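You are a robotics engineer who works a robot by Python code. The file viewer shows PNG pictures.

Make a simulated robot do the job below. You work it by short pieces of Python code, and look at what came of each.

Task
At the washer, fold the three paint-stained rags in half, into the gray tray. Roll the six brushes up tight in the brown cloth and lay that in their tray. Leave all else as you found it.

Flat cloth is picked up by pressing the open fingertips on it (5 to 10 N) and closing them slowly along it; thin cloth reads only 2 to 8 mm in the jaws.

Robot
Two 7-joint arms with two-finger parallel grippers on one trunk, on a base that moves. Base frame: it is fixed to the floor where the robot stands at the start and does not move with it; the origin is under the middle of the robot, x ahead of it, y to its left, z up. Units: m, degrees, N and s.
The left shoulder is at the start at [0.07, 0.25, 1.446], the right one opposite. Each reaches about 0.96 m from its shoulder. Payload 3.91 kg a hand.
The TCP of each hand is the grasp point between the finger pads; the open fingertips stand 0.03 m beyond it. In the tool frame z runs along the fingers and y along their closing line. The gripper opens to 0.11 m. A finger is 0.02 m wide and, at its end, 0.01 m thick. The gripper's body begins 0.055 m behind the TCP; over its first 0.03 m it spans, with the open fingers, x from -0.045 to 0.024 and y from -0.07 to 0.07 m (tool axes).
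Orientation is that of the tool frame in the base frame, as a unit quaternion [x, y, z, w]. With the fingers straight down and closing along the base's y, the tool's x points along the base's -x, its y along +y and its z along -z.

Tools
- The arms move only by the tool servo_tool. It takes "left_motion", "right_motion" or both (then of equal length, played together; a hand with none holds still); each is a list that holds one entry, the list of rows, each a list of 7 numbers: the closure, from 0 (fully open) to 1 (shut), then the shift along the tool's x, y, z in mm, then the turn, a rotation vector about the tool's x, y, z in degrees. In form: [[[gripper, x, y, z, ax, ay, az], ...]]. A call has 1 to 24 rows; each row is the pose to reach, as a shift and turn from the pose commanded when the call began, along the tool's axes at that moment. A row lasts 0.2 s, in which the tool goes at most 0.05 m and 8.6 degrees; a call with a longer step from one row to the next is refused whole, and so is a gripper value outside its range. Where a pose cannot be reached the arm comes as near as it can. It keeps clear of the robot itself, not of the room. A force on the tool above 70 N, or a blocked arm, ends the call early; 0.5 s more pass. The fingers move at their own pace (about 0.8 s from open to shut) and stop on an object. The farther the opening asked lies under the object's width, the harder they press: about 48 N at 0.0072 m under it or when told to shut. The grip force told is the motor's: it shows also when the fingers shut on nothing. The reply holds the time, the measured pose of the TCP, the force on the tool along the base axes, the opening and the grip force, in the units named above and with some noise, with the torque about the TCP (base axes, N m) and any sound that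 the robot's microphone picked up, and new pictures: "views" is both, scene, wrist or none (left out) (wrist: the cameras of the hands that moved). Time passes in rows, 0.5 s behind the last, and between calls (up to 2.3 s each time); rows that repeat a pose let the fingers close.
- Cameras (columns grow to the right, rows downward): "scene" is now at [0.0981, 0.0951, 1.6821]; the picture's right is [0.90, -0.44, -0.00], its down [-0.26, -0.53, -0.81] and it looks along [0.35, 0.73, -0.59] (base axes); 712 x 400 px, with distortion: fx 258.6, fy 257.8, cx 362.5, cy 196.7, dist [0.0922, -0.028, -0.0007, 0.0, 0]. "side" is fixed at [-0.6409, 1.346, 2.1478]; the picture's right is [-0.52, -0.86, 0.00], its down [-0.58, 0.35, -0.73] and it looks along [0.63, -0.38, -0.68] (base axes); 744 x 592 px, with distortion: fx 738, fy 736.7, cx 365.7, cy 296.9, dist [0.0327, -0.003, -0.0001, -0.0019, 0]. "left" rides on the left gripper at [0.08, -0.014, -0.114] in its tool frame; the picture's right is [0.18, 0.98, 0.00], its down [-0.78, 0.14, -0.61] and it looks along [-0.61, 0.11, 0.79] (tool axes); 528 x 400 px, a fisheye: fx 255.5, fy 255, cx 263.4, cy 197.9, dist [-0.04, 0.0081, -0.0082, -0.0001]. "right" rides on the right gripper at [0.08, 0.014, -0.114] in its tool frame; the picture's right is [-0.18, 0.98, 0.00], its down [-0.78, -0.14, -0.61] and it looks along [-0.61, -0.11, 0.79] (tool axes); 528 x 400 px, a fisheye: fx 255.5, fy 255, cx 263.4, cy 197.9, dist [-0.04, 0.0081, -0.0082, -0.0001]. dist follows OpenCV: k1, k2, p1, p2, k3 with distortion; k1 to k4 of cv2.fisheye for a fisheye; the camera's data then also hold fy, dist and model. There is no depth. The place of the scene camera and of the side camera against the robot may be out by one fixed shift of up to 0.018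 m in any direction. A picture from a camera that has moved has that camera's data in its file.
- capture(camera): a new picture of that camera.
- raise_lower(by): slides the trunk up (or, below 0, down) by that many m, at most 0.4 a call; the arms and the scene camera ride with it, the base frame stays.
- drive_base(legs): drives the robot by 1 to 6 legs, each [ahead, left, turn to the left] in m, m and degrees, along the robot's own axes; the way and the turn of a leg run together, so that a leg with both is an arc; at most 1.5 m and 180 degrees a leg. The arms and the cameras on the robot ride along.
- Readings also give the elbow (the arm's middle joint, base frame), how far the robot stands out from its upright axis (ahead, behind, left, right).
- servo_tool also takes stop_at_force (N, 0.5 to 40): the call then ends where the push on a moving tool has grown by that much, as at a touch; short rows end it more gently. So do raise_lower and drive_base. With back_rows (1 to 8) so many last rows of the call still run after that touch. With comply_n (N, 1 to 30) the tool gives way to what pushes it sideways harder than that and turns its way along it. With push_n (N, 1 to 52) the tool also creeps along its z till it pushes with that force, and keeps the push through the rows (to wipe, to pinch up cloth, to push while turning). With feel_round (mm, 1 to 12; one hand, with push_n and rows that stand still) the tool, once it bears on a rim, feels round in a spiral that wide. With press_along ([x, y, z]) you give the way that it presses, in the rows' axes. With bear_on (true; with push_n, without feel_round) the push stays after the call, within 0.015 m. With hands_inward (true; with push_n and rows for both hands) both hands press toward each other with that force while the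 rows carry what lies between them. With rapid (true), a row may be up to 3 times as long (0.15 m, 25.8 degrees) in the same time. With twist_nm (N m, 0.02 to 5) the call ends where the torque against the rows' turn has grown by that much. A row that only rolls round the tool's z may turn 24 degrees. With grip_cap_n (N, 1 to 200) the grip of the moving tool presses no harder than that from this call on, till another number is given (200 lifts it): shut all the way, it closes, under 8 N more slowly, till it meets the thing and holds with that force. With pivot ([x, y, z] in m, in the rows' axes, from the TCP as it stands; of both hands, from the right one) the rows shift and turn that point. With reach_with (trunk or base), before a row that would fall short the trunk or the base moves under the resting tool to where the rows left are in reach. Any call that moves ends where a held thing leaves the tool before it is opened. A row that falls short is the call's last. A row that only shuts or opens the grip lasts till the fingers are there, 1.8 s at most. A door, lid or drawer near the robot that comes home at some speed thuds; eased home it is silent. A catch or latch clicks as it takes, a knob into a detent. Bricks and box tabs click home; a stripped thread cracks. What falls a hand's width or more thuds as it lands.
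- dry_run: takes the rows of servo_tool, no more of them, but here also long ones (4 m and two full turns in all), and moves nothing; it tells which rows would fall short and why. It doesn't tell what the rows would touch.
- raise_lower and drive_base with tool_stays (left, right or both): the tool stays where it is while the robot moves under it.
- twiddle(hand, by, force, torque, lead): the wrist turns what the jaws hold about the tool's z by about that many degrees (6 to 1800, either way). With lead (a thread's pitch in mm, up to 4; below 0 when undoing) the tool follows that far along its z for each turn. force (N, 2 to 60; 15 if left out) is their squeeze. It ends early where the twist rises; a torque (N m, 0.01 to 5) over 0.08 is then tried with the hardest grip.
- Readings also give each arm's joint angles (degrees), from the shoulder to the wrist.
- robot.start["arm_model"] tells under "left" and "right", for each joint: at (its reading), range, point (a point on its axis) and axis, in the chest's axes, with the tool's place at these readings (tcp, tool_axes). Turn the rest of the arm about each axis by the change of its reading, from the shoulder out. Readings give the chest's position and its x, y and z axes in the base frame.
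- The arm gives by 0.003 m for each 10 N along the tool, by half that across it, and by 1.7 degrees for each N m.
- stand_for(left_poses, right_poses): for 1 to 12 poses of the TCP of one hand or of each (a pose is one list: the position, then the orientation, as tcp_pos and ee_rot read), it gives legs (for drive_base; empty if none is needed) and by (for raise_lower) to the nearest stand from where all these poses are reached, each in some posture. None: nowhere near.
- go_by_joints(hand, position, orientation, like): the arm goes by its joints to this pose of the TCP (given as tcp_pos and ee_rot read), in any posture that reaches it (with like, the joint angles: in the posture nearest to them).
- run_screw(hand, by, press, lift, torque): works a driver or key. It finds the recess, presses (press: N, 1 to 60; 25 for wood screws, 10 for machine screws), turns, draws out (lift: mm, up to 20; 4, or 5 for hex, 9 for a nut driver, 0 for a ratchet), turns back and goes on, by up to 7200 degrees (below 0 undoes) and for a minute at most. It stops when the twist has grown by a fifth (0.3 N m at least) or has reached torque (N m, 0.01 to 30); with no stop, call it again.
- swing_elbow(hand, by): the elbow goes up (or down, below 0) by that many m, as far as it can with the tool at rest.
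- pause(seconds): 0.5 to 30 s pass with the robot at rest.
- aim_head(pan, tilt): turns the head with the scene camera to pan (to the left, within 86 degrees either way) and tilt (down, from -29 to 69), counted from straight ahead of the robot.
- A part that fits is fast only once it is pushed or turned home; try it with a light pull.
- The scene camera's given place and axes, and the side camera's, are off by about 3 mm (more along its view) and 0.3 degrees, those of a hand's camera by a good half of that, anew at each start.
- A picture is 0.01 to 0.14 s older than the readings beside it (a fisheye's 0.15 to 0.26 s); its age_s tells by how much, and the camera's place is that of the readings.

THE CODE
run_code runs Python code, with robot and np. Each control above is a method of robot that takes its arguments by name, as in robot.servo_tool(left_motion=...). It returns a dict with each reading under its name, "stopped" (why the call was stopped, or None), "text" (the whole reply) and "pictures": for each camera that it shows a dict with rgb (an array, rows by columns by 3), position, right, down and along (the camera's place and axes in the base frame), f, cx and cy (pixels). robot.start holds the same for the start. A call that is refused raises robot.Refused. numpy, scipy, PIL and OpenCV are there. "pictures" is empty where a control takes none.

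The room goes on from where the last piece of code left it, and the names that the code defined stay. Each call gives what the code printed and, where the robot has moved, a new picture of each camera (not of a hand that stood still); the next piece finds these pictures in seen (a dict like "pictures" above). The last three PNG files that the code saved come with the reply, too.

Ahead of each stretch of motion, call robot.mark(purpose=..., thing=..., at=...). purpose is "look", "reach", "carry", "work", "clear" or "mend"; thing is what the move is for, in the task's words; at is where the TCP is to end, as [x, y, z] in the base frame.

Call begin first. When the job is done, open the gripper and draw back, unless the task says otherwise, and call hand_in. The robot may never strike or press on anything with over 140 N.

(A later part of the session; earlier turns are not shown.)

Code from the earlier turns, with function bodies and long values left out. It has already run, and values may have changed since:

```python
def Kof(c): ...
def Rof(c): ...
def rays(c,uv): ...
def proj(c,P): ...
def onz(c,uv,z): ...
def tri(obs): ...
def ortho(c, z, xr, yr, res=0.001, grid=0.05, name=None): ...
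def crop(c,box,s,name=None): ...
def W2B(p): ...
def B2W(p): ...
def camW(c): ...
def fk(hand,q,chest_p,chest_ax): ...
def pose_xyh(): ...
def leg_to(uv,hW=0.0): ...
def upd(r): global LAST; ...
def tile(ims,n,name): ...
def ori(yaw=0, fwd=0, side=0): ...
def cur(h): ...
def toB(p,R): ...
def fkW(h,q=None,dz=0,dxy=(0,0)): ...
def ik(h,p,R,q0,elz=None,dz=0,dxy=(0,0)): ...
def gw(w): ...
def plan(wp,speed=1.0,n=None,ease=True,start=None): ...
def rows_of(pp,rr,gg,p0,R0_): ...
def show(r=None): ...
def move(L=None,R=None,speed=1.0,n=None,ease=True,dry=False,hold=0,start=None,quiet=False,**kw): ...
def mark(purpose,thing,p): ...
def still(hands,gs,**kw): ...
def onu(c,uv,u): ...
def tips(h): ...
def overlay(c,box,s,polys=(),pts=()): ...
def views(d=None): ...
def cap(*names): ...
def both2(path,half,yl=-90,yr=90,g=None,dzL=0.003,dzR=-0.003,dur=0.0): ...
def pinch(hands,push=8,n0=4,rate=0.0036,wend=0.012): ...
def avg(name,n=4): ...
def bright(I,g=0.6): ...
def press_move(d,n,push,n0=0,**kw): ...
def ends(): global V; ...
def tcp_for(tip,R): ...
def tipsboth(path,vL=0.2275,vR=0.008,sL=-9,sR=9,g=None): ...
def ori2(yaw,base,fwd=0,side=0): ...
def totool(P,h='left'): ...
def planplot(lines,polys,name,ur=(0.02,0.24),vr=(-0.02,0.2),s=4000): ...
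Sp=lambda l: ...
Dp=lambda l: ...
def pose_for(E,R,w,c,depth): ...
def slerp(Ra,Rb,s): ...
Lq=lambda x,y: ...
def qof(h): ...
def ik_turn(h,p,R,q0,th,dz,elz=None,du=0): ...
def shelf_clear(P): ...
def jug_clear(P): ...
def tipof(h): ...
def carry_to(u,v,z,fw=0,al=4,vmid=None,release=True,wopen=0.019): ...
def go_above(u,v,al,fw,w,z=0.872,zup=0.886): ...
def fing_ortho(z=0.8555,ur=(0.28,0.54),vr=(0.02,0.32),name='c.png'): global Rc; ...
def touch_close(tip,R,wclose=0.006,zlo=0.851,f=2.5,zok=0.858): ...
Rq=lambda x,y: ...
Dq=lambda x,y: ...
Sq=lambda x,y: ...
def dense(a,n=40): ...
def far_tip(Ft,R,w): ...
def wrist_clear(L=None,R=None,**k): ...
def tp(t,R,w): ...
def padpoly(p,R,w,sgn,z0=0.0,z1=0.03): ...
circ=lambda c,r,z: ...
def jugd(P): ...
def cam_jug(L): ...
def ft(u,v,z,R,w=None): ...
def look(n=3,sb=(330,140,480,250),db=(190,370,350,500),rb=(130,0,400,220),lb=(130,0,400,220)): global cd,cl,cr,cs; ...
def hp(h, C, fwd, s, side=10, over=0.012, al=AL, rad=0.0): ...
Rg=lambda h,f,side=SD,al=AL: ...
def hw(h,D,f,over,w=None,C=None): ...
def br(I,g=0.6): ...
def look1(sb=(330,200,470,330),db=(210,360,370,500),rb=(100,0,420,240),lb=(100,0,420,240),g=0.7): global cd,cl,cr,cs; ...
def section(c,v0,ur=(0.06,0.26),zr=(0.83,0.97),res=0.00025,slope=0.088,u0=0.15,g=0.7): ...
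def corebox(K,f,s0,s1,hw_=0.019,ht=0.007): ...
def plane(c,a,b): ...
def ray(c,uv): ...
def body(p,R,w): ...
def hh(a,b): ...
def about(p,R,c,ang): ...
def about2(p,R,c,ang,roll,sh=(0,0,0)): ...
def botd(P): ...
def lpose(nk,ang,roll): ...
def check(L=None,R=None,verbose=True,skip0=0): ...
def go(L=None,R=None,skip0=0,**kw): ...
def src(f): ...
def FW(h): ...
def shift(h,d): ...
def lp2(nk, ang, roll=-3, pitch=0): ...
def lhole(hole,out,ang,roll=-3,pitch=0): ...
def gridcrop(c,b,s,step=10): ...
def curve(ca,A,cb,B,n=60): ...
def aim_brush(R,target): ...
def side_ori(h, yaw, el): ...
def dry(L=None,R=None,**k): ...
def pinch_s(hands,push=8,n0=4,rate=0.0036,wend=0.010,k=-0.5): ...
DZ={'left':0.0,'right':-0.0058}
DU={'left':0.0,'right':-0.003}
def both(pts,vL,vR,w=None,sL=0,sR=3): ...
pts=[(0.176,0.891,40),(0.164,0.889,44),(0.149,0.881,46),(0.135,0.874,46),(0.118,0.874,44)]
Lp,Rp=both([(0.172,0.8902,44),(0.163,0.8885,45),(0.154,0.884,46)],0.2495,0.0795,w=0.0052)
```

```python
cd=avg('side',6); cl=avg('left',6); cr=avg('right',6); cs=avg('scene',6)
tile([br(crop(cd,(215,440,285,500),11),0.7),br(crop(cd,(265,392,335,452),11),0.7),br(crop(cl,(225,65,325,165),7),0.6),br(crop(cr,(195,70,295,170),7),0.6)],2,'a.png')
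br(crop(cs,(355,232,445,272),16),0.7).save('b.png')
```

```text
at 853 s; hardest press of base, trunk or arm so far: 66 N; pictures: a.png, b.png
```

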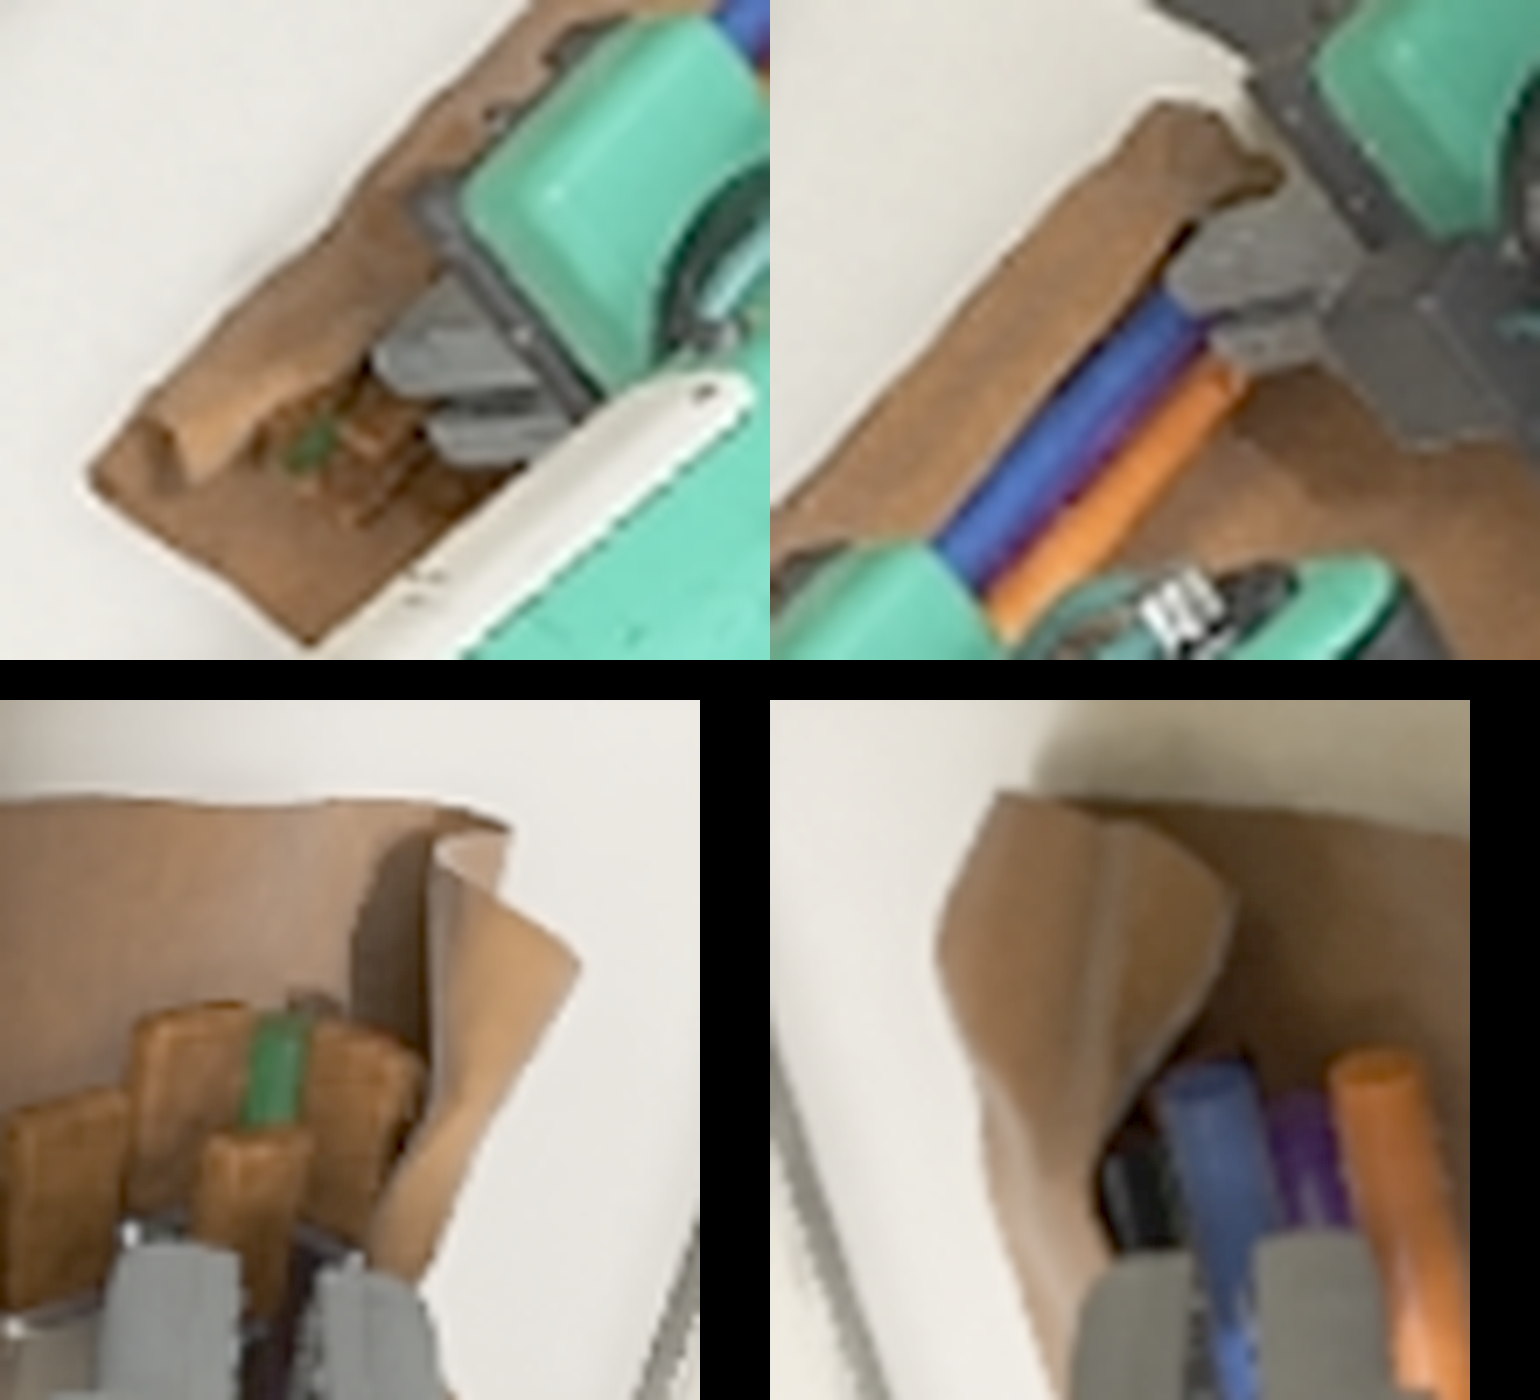

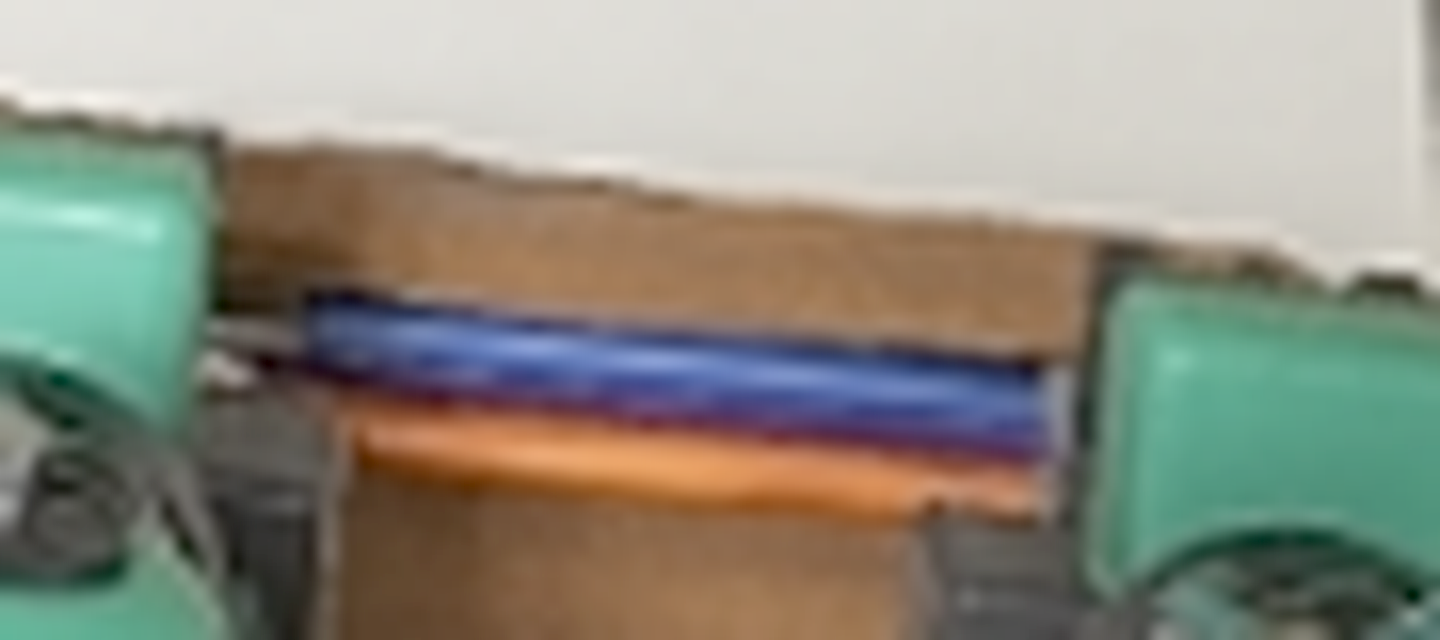

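```python
print('R corner',tri([(cd,(311.6,407.9)),(cr,(261.4,98.6))]))
print('L corner',tri([(cd,(232.7,484.3)),(cl,(307.9,102.9))]))
print('L far fold',tri([(cd,(215+87/11,440+470/11)),(cl,(225+510/7,65+130/7))]))
print('L near fold',tri([(cd,(215+165/11,440+490/11)),(cl,(225+435/7,65+150/7))]))
print('R far fold',tri([(cd,(265+445/11,392+115/11)),(cr,(195+230/7,70+95/7))]))
for z in (0.87,0.885,0.90):
    print(z,'hem',[np.round(onz(cs,(355+x/16,232+y/16),z),3) for x,y in ((330,290),(700,320),(1060,360))],'top',[np.round(onz(cs,(355+x/16,232+y/16),z),3) for x,y in ((330,147),(700,195),(1060,228))])
    print(z,'side hem',[np.round(onz(cd,(265+x/11,392+y/11),z),3) for x,y in ((170,530),(380,280))],'top',[np.round(onz(cd,(265+x/11,392+y/11),z),3) for x,y in ((5,505),(270,210))])
```

```text
R corner (array([0.1696, 0.0439, 0.8592]), [0.0056, 0.0056])
L corner (array([0.1669, 0.2945, 0.8964]), [0.0027, 0.0027])
L far fold (array([0.2029, 0.2927, 0.8629]), [0.0006, 0.0006])
L near fold (array([0.1862, 0.2905, 0.8664]), [0.0018, 0.0018])
R far fold (array([0.1957, 0.0355, 0.859 ]), [0.0004, 0.0004])
0.87 hem [array([[0.167, 0.211, 0.87 ]]), array([[0.171, 0.147, 0.87 ]]), array([[0.172, 0.086, 0.87 ]])] top [array([[0.196, 0.214, 0.87 ]]), array([[0.195, 0.148, 0.87 ]]), array([[0.198, 0.085, 0.87 ]])]
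0.87 side hem [array([[0.171, 0.151, 0.87 ]]), array([[0.175, 0.081, 0.87 ]])] top [array([[0.2  , 0.164, 0.87 ]]), array([[0.204, 0.08 , 0.87 ]])]
0.885 hem [array([[0.159, 0.21 , 0.885]]), array([[0.162, 0.148, 0.885]]), array([[0.163, 0.088, 0.885]])] top [array([[0.187, 0.213, 0.885]]), array([[0.186, 0.149, 0.885]]), array([[0.188, 0.088, 0.885]])]
0.885 side hem [array([[0.163, 0.158, 0.885]]), array([[0.167, 0.09 , 0.885]])] top [array([[0.192, 0.172, 0.885]]), array([[0.195, 0.089, 0.885]])]
0.9 hem [array([[0.15, 0.21, 0.9 ]]), array([[0.153, 0.149, 0.9  ]]), array([[0.154, 0.091, 0.9  ]])] top [array([[0.177, 0.213, 0.9  ]]), array([[0.177, 0.15 , 0.9  ]]), array([[0.179, 0.091, 0.9  ]])]
0.9 side hem [array([[0.155, 0.166, 0.9  ]]), array([[0.159, 0.099, 0.9  ]])] top [array([[0.184, 0.179, 0.9  ]]), array([[0.187, 0.097, 0.9  ]])]
at 853 s; hardest press of base, trunk or arm so far: 66 N; pictures: none, as the robot has not moved
```

```python
def both2(pts,w=None):
    L=[ft(u+DU['left'],vl,z+DZ['left'],ori2(0,-90,f,-s),w) for (u,z,f,vl,vr,s) in pts]
    R=[ft(u+DU['right'],vr,z+DZ['right'],ori2(0,90,f,s+3),w) for (u,z,f,vl,vr,s) in pts]
    return L,R
Lp,Rp=both2([(0.146,0.900,40,0.248,0.081,0),(0.175,0.925,22,0.242,0.088,0),(0.218,0.918,5,0.236,0.094,2),(0.228,0.895,0,0.234,0.096,3)])
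mark('mend','brown cloth',Lp[-1][0])
r=go(L=Lp,R=Rp,speed=0.8)
cd=avg('side',4); cl=avg('left',4); cr=avg('right',4); cs=avg('scene',4)
tile([br(crop(cd,(215,390,335,500),6.3),0.7),br(crop(cs,(345,222,445,282),7.6),0.7),br(crop(cl,(150,30,330,220),3.7),0.6),br(crop(cr,(200,30,380,220),3.7),0.6)],2,'a.png')
```

```text
{'left': {'shelf': 0.11, 'jug': 0.048, 'bottle': 0.145, 'armjug': 0.101}, 'right': {'shelf': 0.114, 'jug': 0.241, 'bottle': 0.29, 'armjug': 0.324}} hands 0.058 OK
L [0.2279 0.2348 0.9245] z [ 0.   -0.05 -1.  ] y [ 1. -0.  0.] F [ 0.2 -0.3 -0.7] w 0.0061 gf 0.1 q [ 70  15 -88  84  72 -82 -29] el [0.03 0.56 1.16]
R [0.2252 0.0925 0.9199] z [ 0.01  0.11 -0.99] y [-1.    0.   -0.01] F [-0.1 -0.5 -0.1] w 0.0043 gf 0.0 q [  85   37 -111  100   83  -61  -17] el [ 0.1  -0.25  1.26]
t 855.4 chest z 1.293 stopped None ["left joints allow a turn about the tool's z of: [140.0, -240.0]", "right joints allow a turn about the tool's z of: [190.0, -150.0]", 'hardest press of base, trunk or arm so far: 66 N', 'stops so far: 2']
at 855 s; hardest press of base, trunk or arm so far: 66 N; pictures: scene, right, left, side, a.png
```

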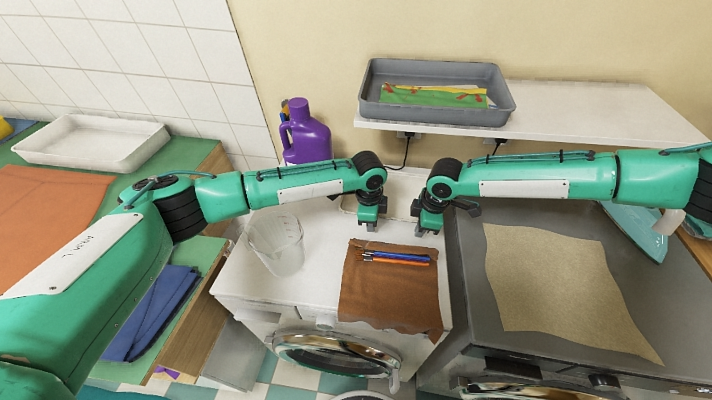

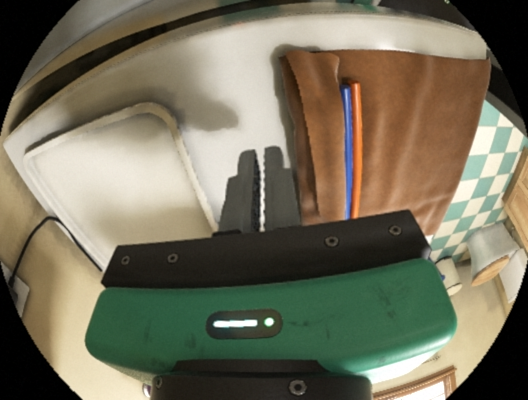

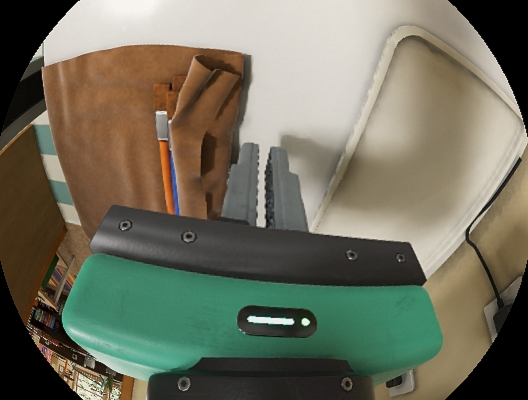

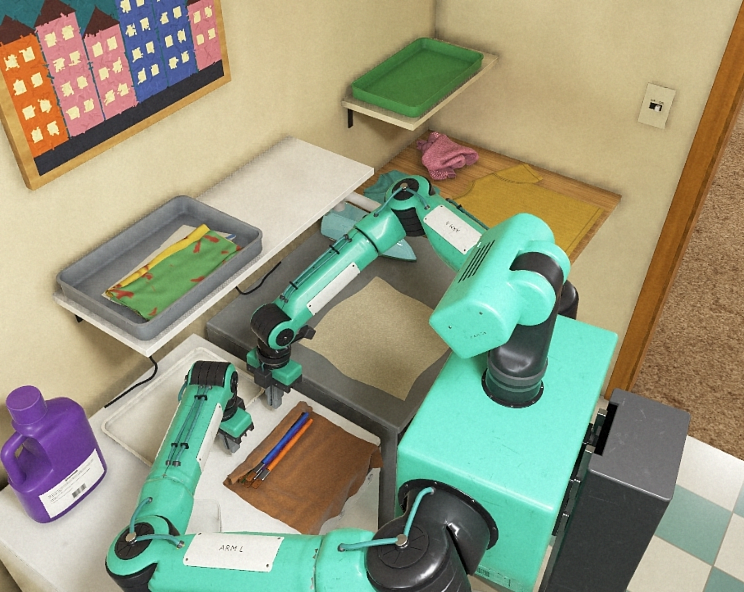

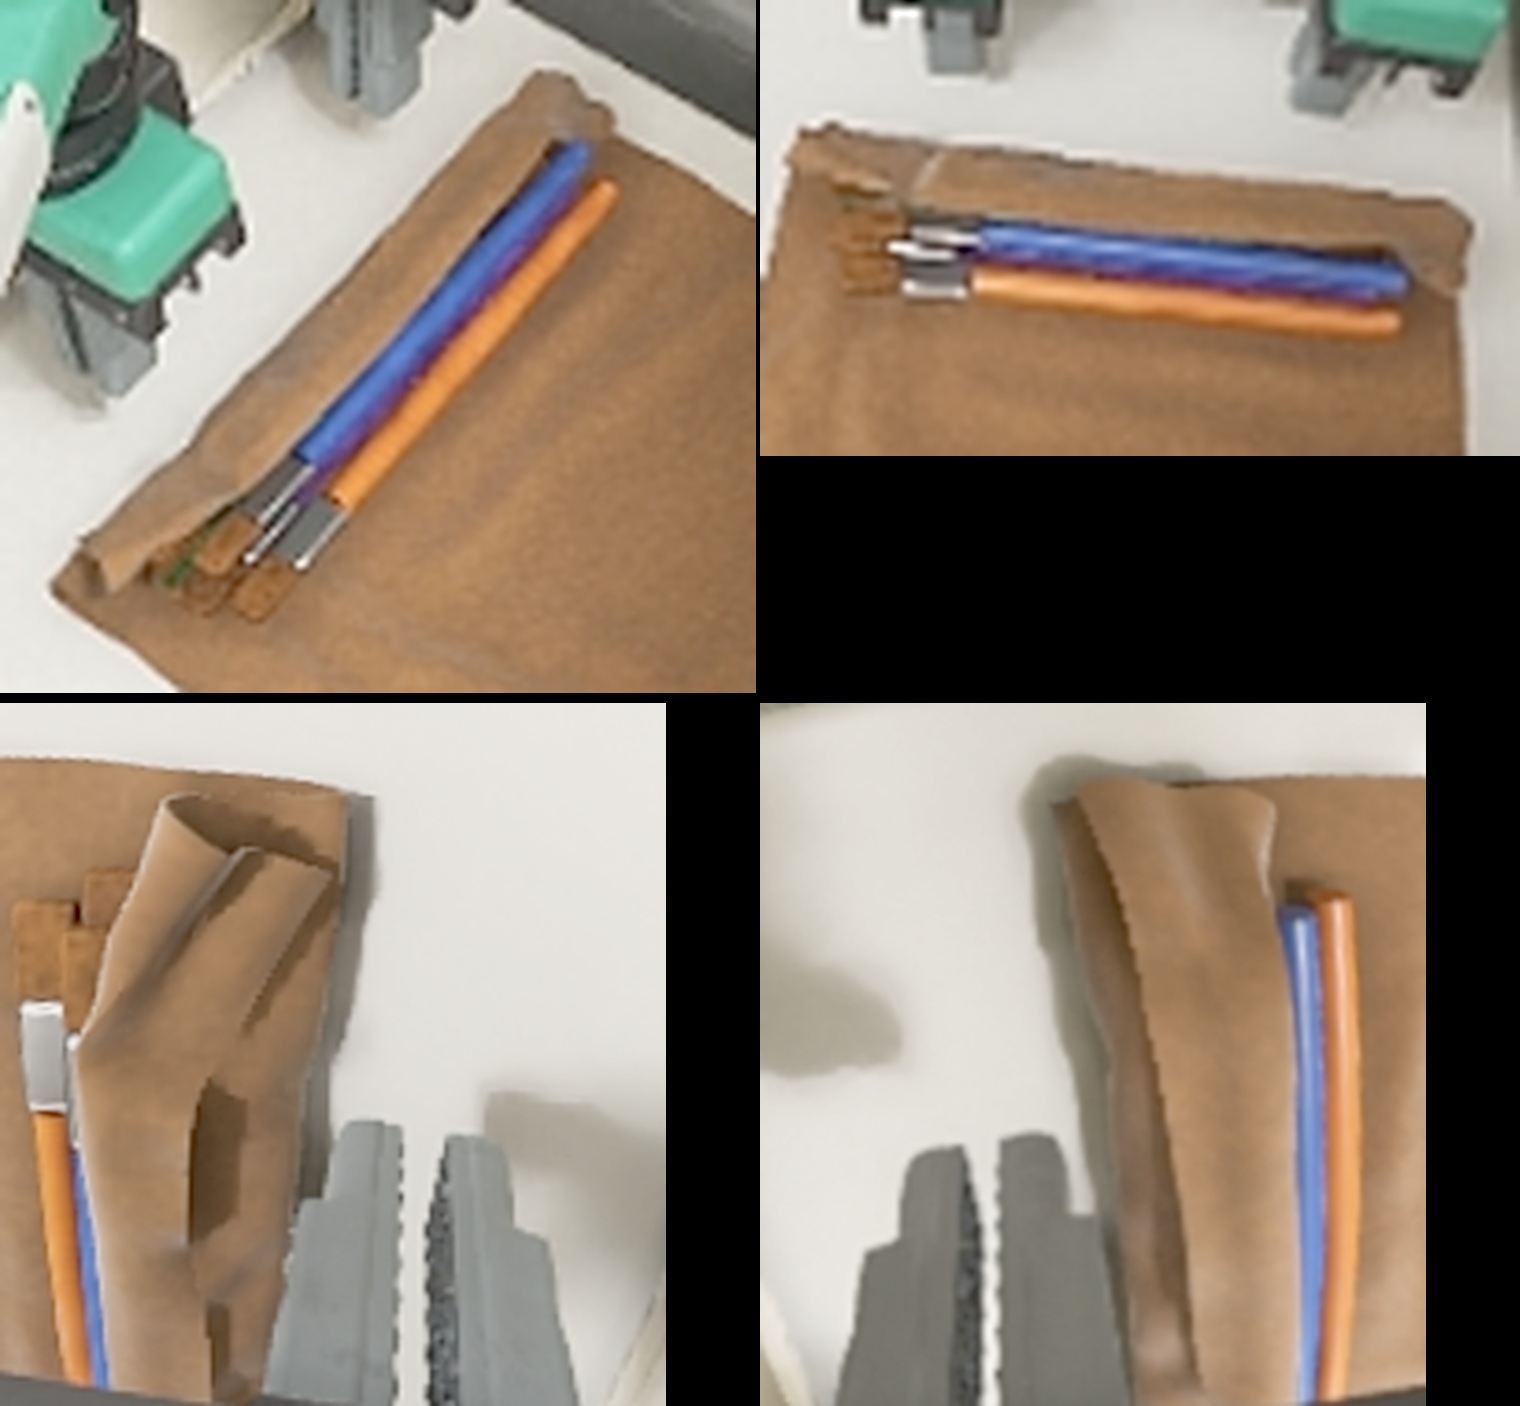

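```python
fr=lambda x,y:(200+(x-760)/3.7-0.5,30+(y-703)/3.7-0.5); fl=lambda x,y:(150+x/3.7-0.5,30+(y-703)/3.7-0.5)
fs=lambda x,y:(345+(x-760)/7.6-0.5,222+y/7.6-0.5); fd=lambda x,y:(215+x/6.3-0.5,390+y/6.3-0.5)
topS=[fs(*p) for p in ((835,127),(900,138),(960,148),(1060,160),(1160,172),(1260,183),(1360,193),(1440,200))]
nearS=[fs(*p) for p in ((800,165),(850,185),(910,205),(980,218),(1100,228),(1250,240),(1400,250))]
print('right hem'); curve(cr,[fr(*p) for p in ((1102,840),(1140,1000),(1170,1200),(1195,1380))],cs,topS,300)
print('right fold'); curve(cr,[fr(*p) for p in ((1285,1000),(1297,1200),(1297,1380))],cs,nearS,300)
print('left hem'); curve(cl,[fl(*p) for p in ((290,935),(245,1030),(195,1110),(190,1200),(205,1320),(210,1390))],cs,topS,300)
print('left fold'); curve(cl,[fl(*p) for p in ((130,900),(80,1050),(95,1200),(105,1370))],cs,nearS,300)
print('ref: orange right end, blue right end', tri([(cr,fr(1338,897)),(cs,fs(1398,320))]), tri([(cr,fr(1300,912)),(cs,fs(1408,275))]))
print('ref: orange ferrule, blue ferrule', tri([(cl,fl(48,1112)),(cs,fs(970,283))]), tri([(cl,fl(82,1150)),(cs,fs(982,235))]))
```

```text
right hem
(291.9324324324324, 66.52702702702703) (array([0.2001, 0.0467, 0.8654]), [0.0033, 0.0033])
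(302.2027027027027, 109.77027027027026) (array([0.1962, 0.0718, 0.8736]), [0.0, 0.0])
(310.31081081081084, 163.82432432432432) (array([0.1944, 0.1163, 0.874 ]), [0.0001, 0.0001])
(317.06756756756755, 212.47297297297297) (array([0.1916, 0.1671, 0.8775]), [0.0001, 0.0001])
right fold
(341.3918918918919, 109.77027027027026) (array([0.1714, 0.0731, 0.8776]), [0.0002, 0.0002])
(344.6351351351351, 163.82432432432432) (array([0.1687, 0.1184, 0.8766]), [0.0002, 0.0002])
(344.6351351351351, 212.47297297297297) (array([0.1661, 0.174 , 0.8761]), [0.0, 0.0])
left hem
(227.8783783783784, 92.20270270270271) (array([0.1967, 0.2675, 0.8726]), [0.0001, 0.0001])
(215.7162162162162, 117.87837837837837) (array([0.1915, 0.2509, 0.8797]), [0.0001, 0.0001])
(202.2027027027027, 139.5) (array([0.1851, 0.2384, 0.8889]), [0.0001, 0.0001])
(200.85135135135135, 163.82432432432432) (array([0.185 , 0.2181, 0.8878]), [0.0001, 0.0001])
(204.90540540540542, 196.25675675675674) (array([0.1881, 0.1845, 0.8832]), [0.0001, 0.0001])
(206.25675675675674, 215.17567567567568) (array([0.1895, 0.1612, 0.8812]), [0.0001, 0.0001])
left fold
(184.63513513513513, 82.74324324324324) (array([0.1699, 0.2744, 0.8831]), [0.0, 0.0])
(171.1216216216216, 123.28378378378378) (array([0.162 , 0.2454, 0.8842]), [0.0, 0.0])
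(175.17567567567568, 163.82432432432432) (array([0.163 , 0.2087, 0.8787]), [0.0, 0.0])
(177.8783783783784, 209.77027027027026) (array([0.164 , 0.1626, 0.8811]), [0.0002, 0.0002])
ref: orange right end, blue right end (array([0.1549, 0.0632, 0.8569]), [0.0016, 0.0016]) (array([0.1664, 0.0614, 0.8689]), [0.0018, 0.0018])
ref: orange ferrule, blue ferrule (array([0.1464, 0.2175, 0.8602]), [0.0, 0.0]) (array([0.1588, 0.2156, 0.8724]), [0.0009, 0.0009])
at 855 s; hardest press of base, trunk or arm so far: 66 N; pictures: none, as the robot has not moved
```

```python
def lead(h,uc,zc,v,f,w=0.005):
    R=ori2(0,-90 if h=='left' else 90,f,0); a=np.radians(f); o=w/2+0.01
    return ft(uc+o*np.cos(a),v,zc+o*np.sin(a),R)
PL=[(0.208,0.881,0),(0.198,0.8805,1),(0.189,0.8822,3),(0.176,0.8822,9),(0.163,0.882,18),(0.150,0.876,27),(0.138,0.869,32),(0.122,0.867,32)]
PR=[(0.208,0.870,0),(0.198,0.8705,1),(0.189,0.8765,3),(0.176,0.8765,9),(0.163,0.8763,18),(0.150,0.8702,27),(0.138,0.8632,32),(0.122,0.8612,32)]
Lp=[lead('left',u,z,0.224,f) for u,z,f in PL]; Rp=[lead('right',u,z,0.096,f) for u,z,f in PR]
mark('mend','brown cloth',Lp[-1][0])
r=go(L=Lp[:4],R=Rp[:4],n=11)
cd=avg('side',2); cl=avg('left',2); cr=avg('right',2); cs=avg('scene',2)
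tile([br(crop(cd,(215,390,335,500),6.3),0.7),br(crop(cs,(345,222,445,282),7.6),0.7),br(crop(cl,(170,30,350,220),3.7),0.6),br(crop(cr,(180,30,360,220),3.7),0.6)],2,'a.png')
```

```text
{'left': {'shelf': 0.116, 'jug': 0.044, 'bottle': 0.151, 'armjug': 0.121}, 'right': {'shelf': 0.121, 'jug': 0.229, 'bottle': 0.285, 'armjug': 0.293}} hands 0.034 OK
L [0.1837 0.2241 0.9137] z [ 0.15  0.   -0.99] y [0.99 0.   0.15] F [ 0.1  0.3 -1.1] w 0.0061 gf 0.0 q [ 69  17 -93  96  60 -81 -16] el [0.02 0.57 1.15]
R [0.1832 0.0956 0.9079] z [ 0.16 -0.01 -0.99] y [-0.99  0.   -0.16] F [-0.2 -0.2 -0.5] w 0.0043 gf 0.0 q [  87   34 -117  110   67  -64    2] el [ 0.11 -0.23  1.26]
t 857.9 chest z 1.2911 stopped None ["left joints allow a turn about the tool's z of: [160.0, -150.0]", "right joints allow a turn about the tool's z of: [150.0, -170.0]", 'hardest press of base, trunk or arm so far: 66 N', 'stops so far: 2']
at 858 s; hardest press of base, trunk or arm so far: 66 N; pictures: scene, right, left, side, a.png
```

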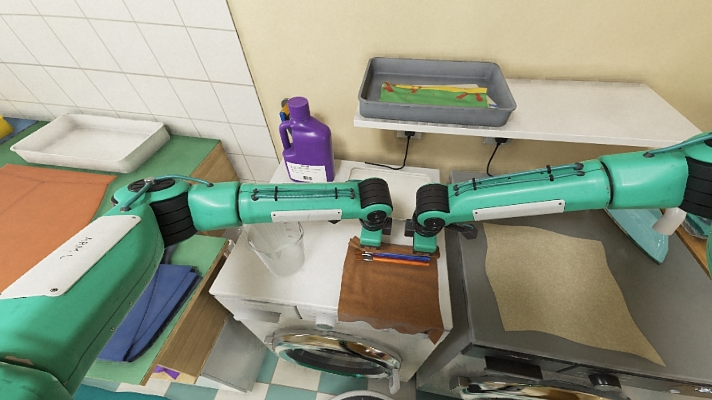

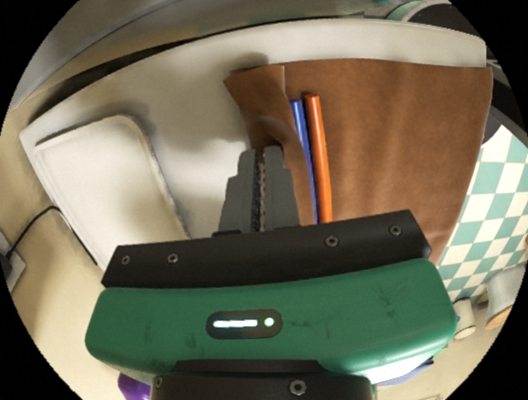

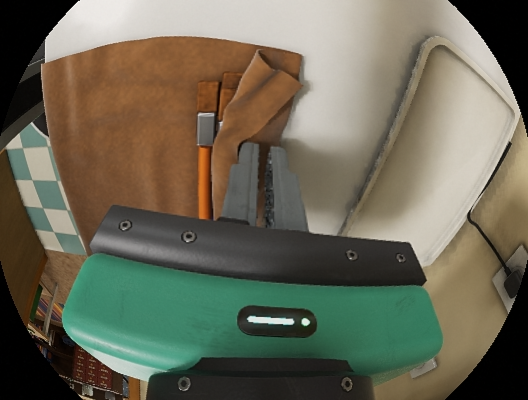

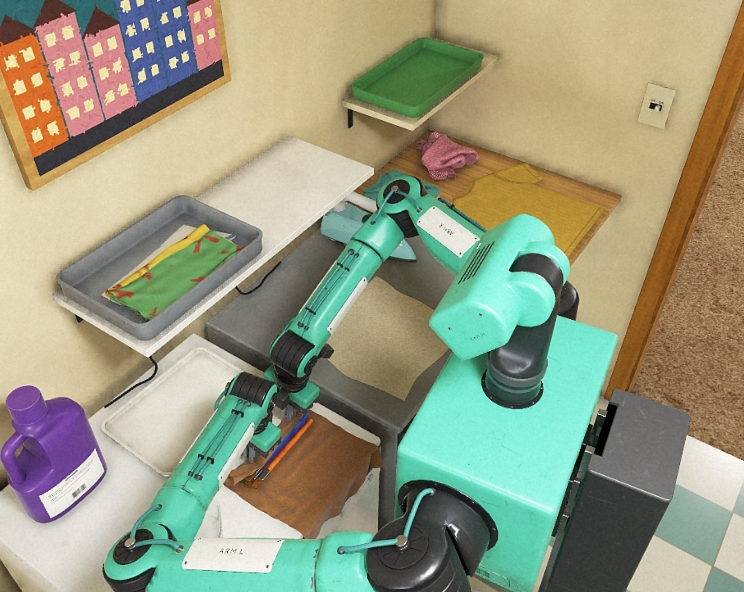

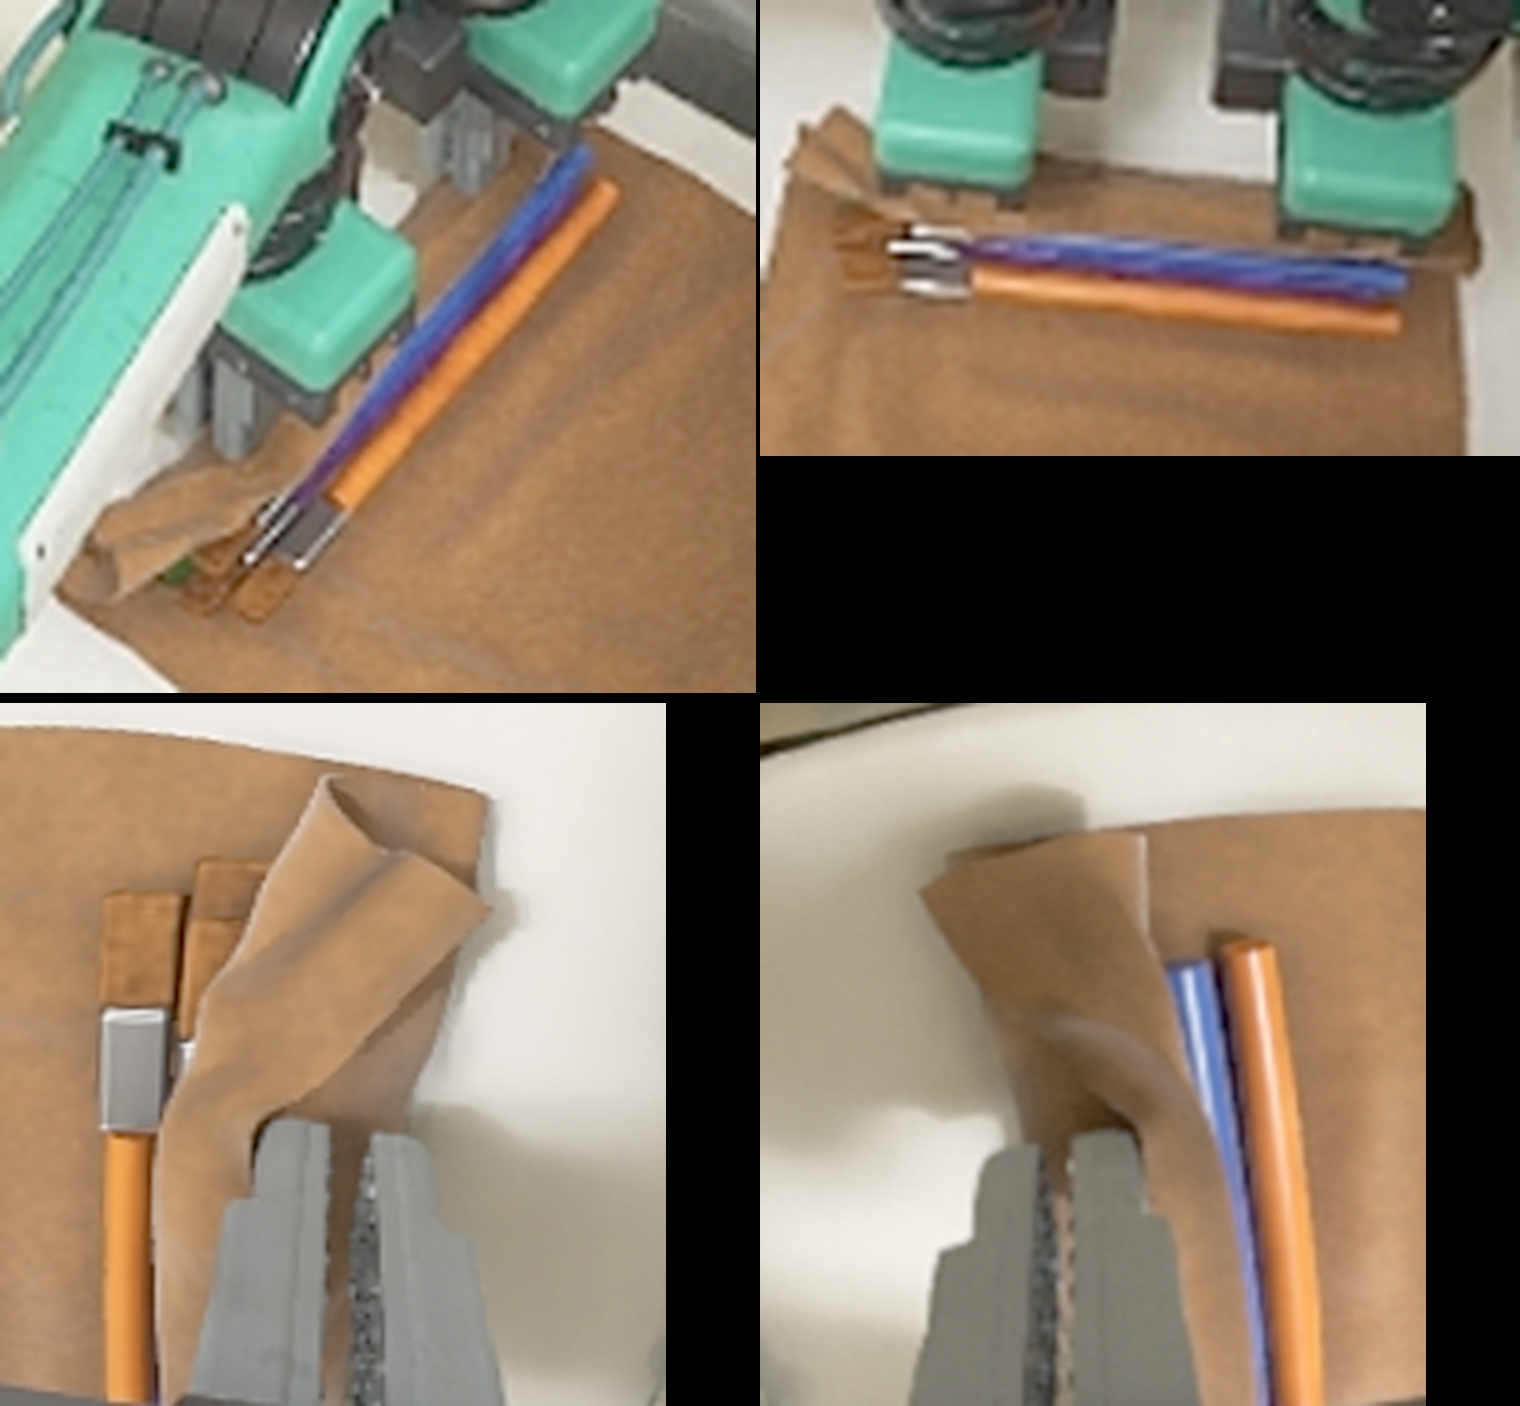

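```python
r=go(L=Lp[4:],R=Rp[4:],n=11)
cd=avg('side',2); cl=avg('left',2); cr=avg('right',2); cs=avg('scene',2)
def look2(lb=(170,30,350,220),rb=(180,30,360,220),db=(215,390,335,500),sb=(345,222,445,282),n=2):
    global cs,cd,cr,cl
    cd=avg('side',n); cl=avg('left',n); cr=avg('right',n); cs=avg('scene',n)
    f=lambda c,b,g:br(crop(c,b,min(760/(b[2]-b[0]),700/(b[3]-b[1]))),g)
    tile([f(cd,db,0.7),f(cs,sb,0.7),f(cl,lb,0.6),f(cr,rb,0.6)],2,'a.png')
look2(lb=(200,30,380,220),rb=(150,30,330,220))
```

```text
{'left': {'shelf': 0.204, 'jug': 0.045, 'bottle': 0.217, 'armjug': 0.104}, 'right': {'shelf': 0.196, 'jug': 0.229, 'bottle': 0.311, 'armjug': 0.291}} hands 0.034 OK
L [0.1165 0.2243 0.8992] z [ 0.53 -0.   -0.85] y [ 0.85 -0.    0.53] F [ 0.7  0.8 -0.9] w 0.0061 gf 0.0 q [  65   20 -102  114   27  -84    5] el [0.   0.59 1.12]
R [0.1163 0.0957 0.8931] z [ 0.53  0.   -0.85] y [-0.85 -0.   -0.53] F [-0.3 -0.2 -0.2] w 0.0043 gf 0.1 q [  80   32 -123  125   28  -79   30] el [ 0.11 -0.22  1.22]
t 860.6 chest z 1.2915 stopped None ["left joints allow a turn about the tool's z of: [170.0, -140.0]", "right joints allow a turn about the tool's z of: [150.0, -170.0]", 'hardest press of base, trunk or arm so far: 66 N', 'stops so far: 2']
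at 861 s; hardest press of base, trunk or arm so far: 66 N; pictures: scene, right, left, side, a.png
```

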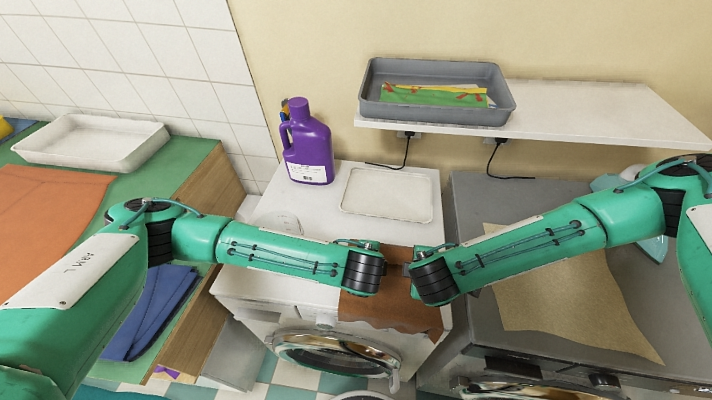

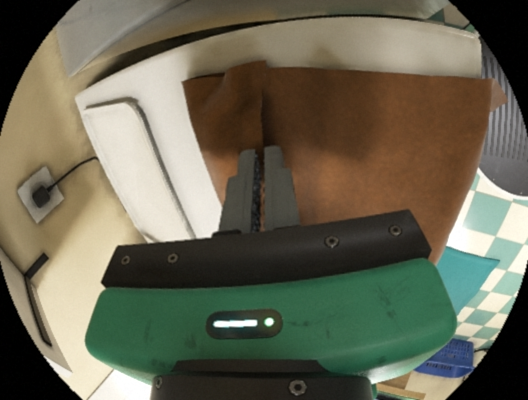

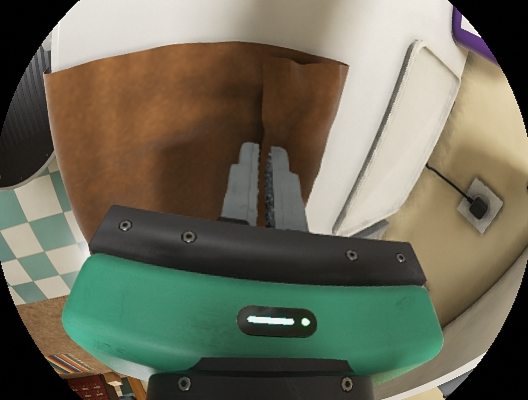

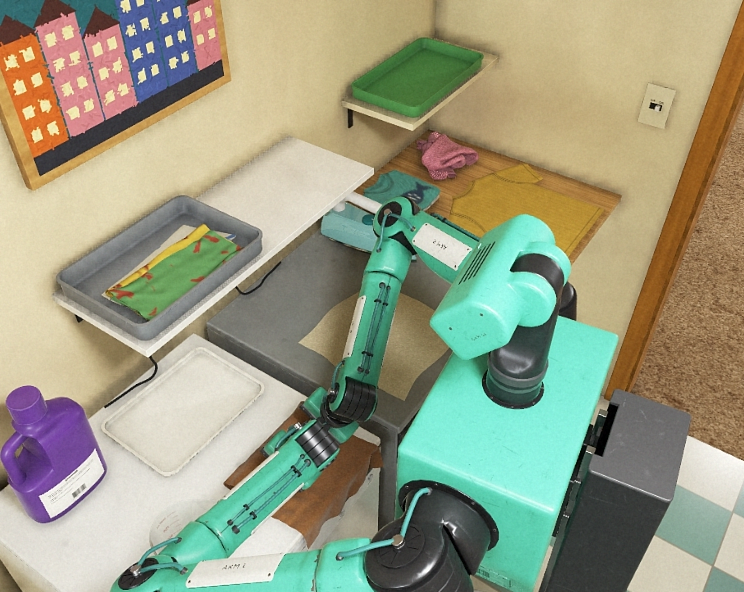

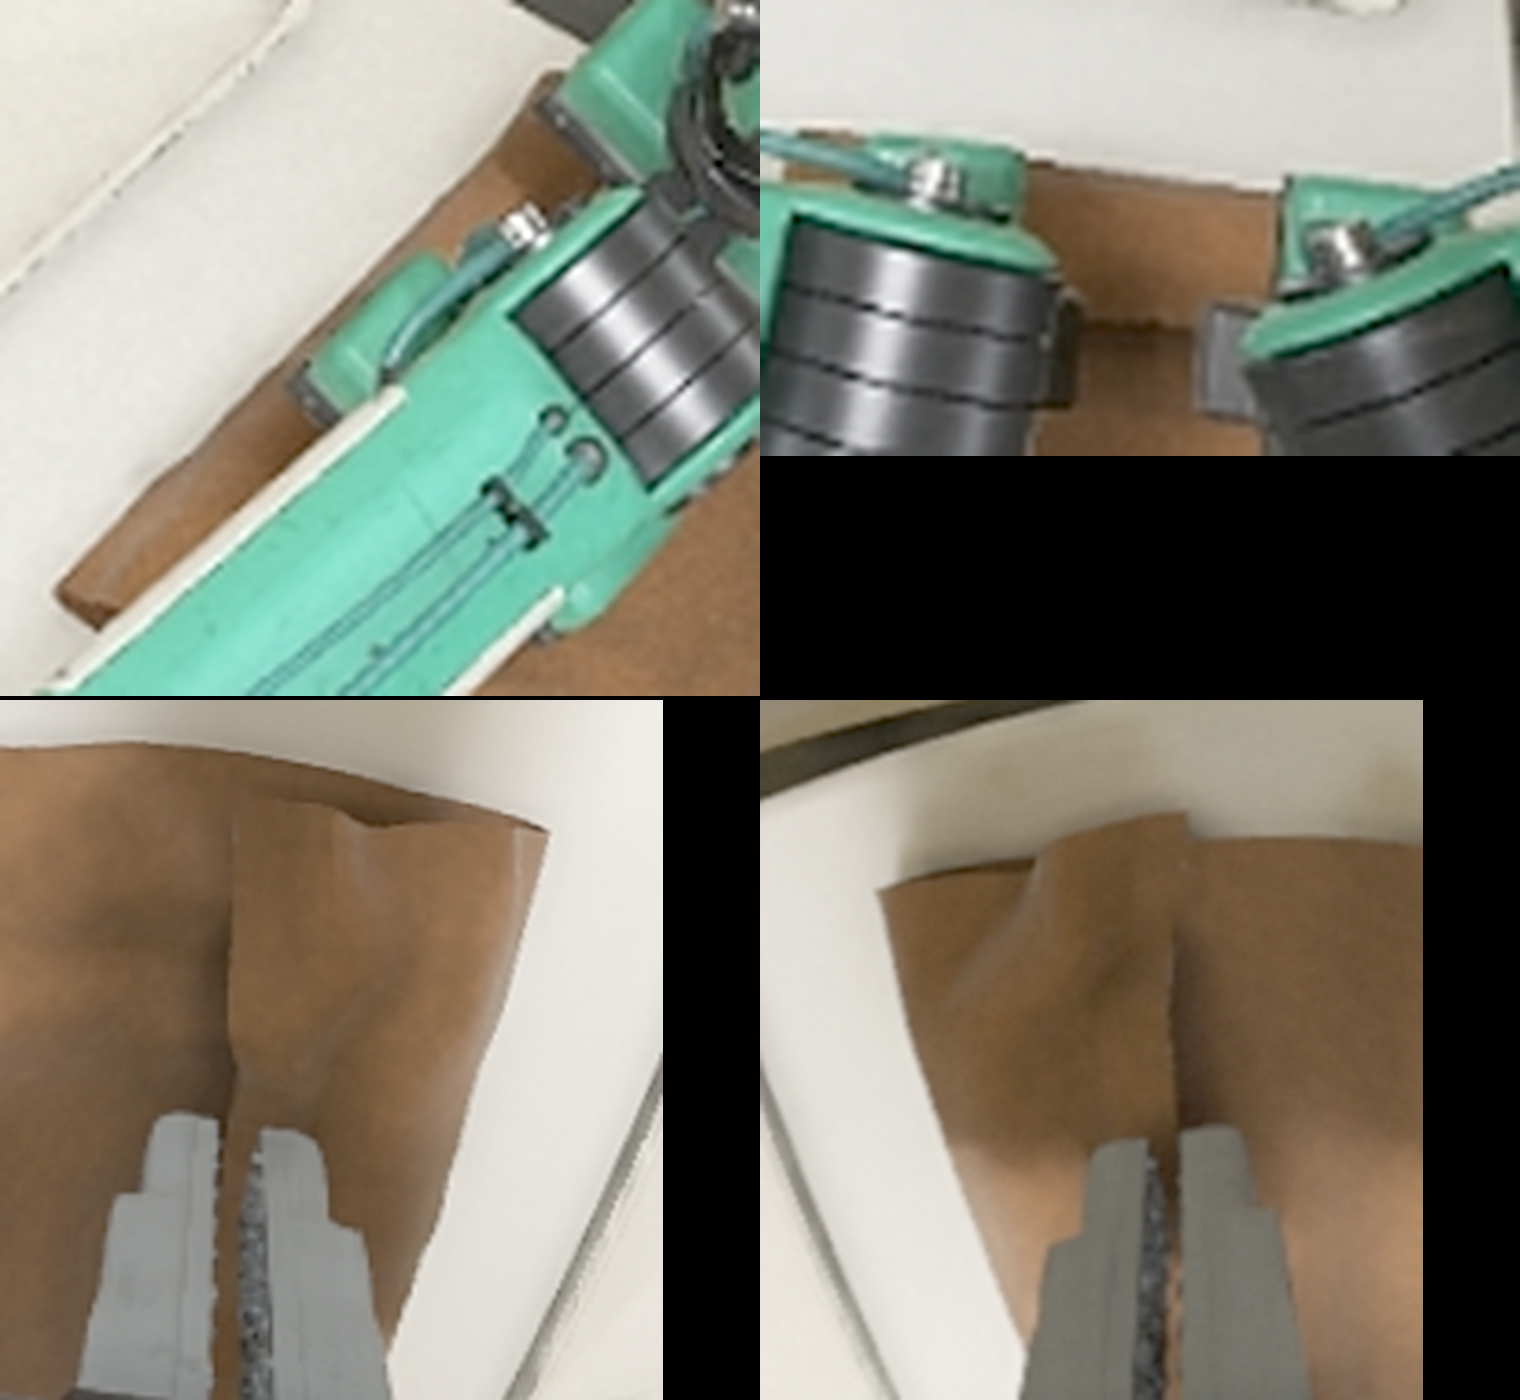

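```python
cd=avg('side',4); cs=avg('scene',4); cl=avg('left',3); cr=avg('right',3)
tile([gridcrop(cs,(325,300,455,355),7),gridcrop(cd,(280,440,400,560),6),gridcrop(cl,(20,50,140,260),3),gridcrop(cr,(420,50,528,260),3)],2,'a.png')
print(cs['position'],cd['position'],cl['position'],cr['position'])
```

```text
[-0.2046  0.1949  1.5074] [-0.5046  0.8115  2.1478] [0.0421 0.3033 0.9876] [0.0448 0.0157 0.9808]
at 861 s; hardest press of base, trunk or arm so far: 66 N; pictures: a.png
```

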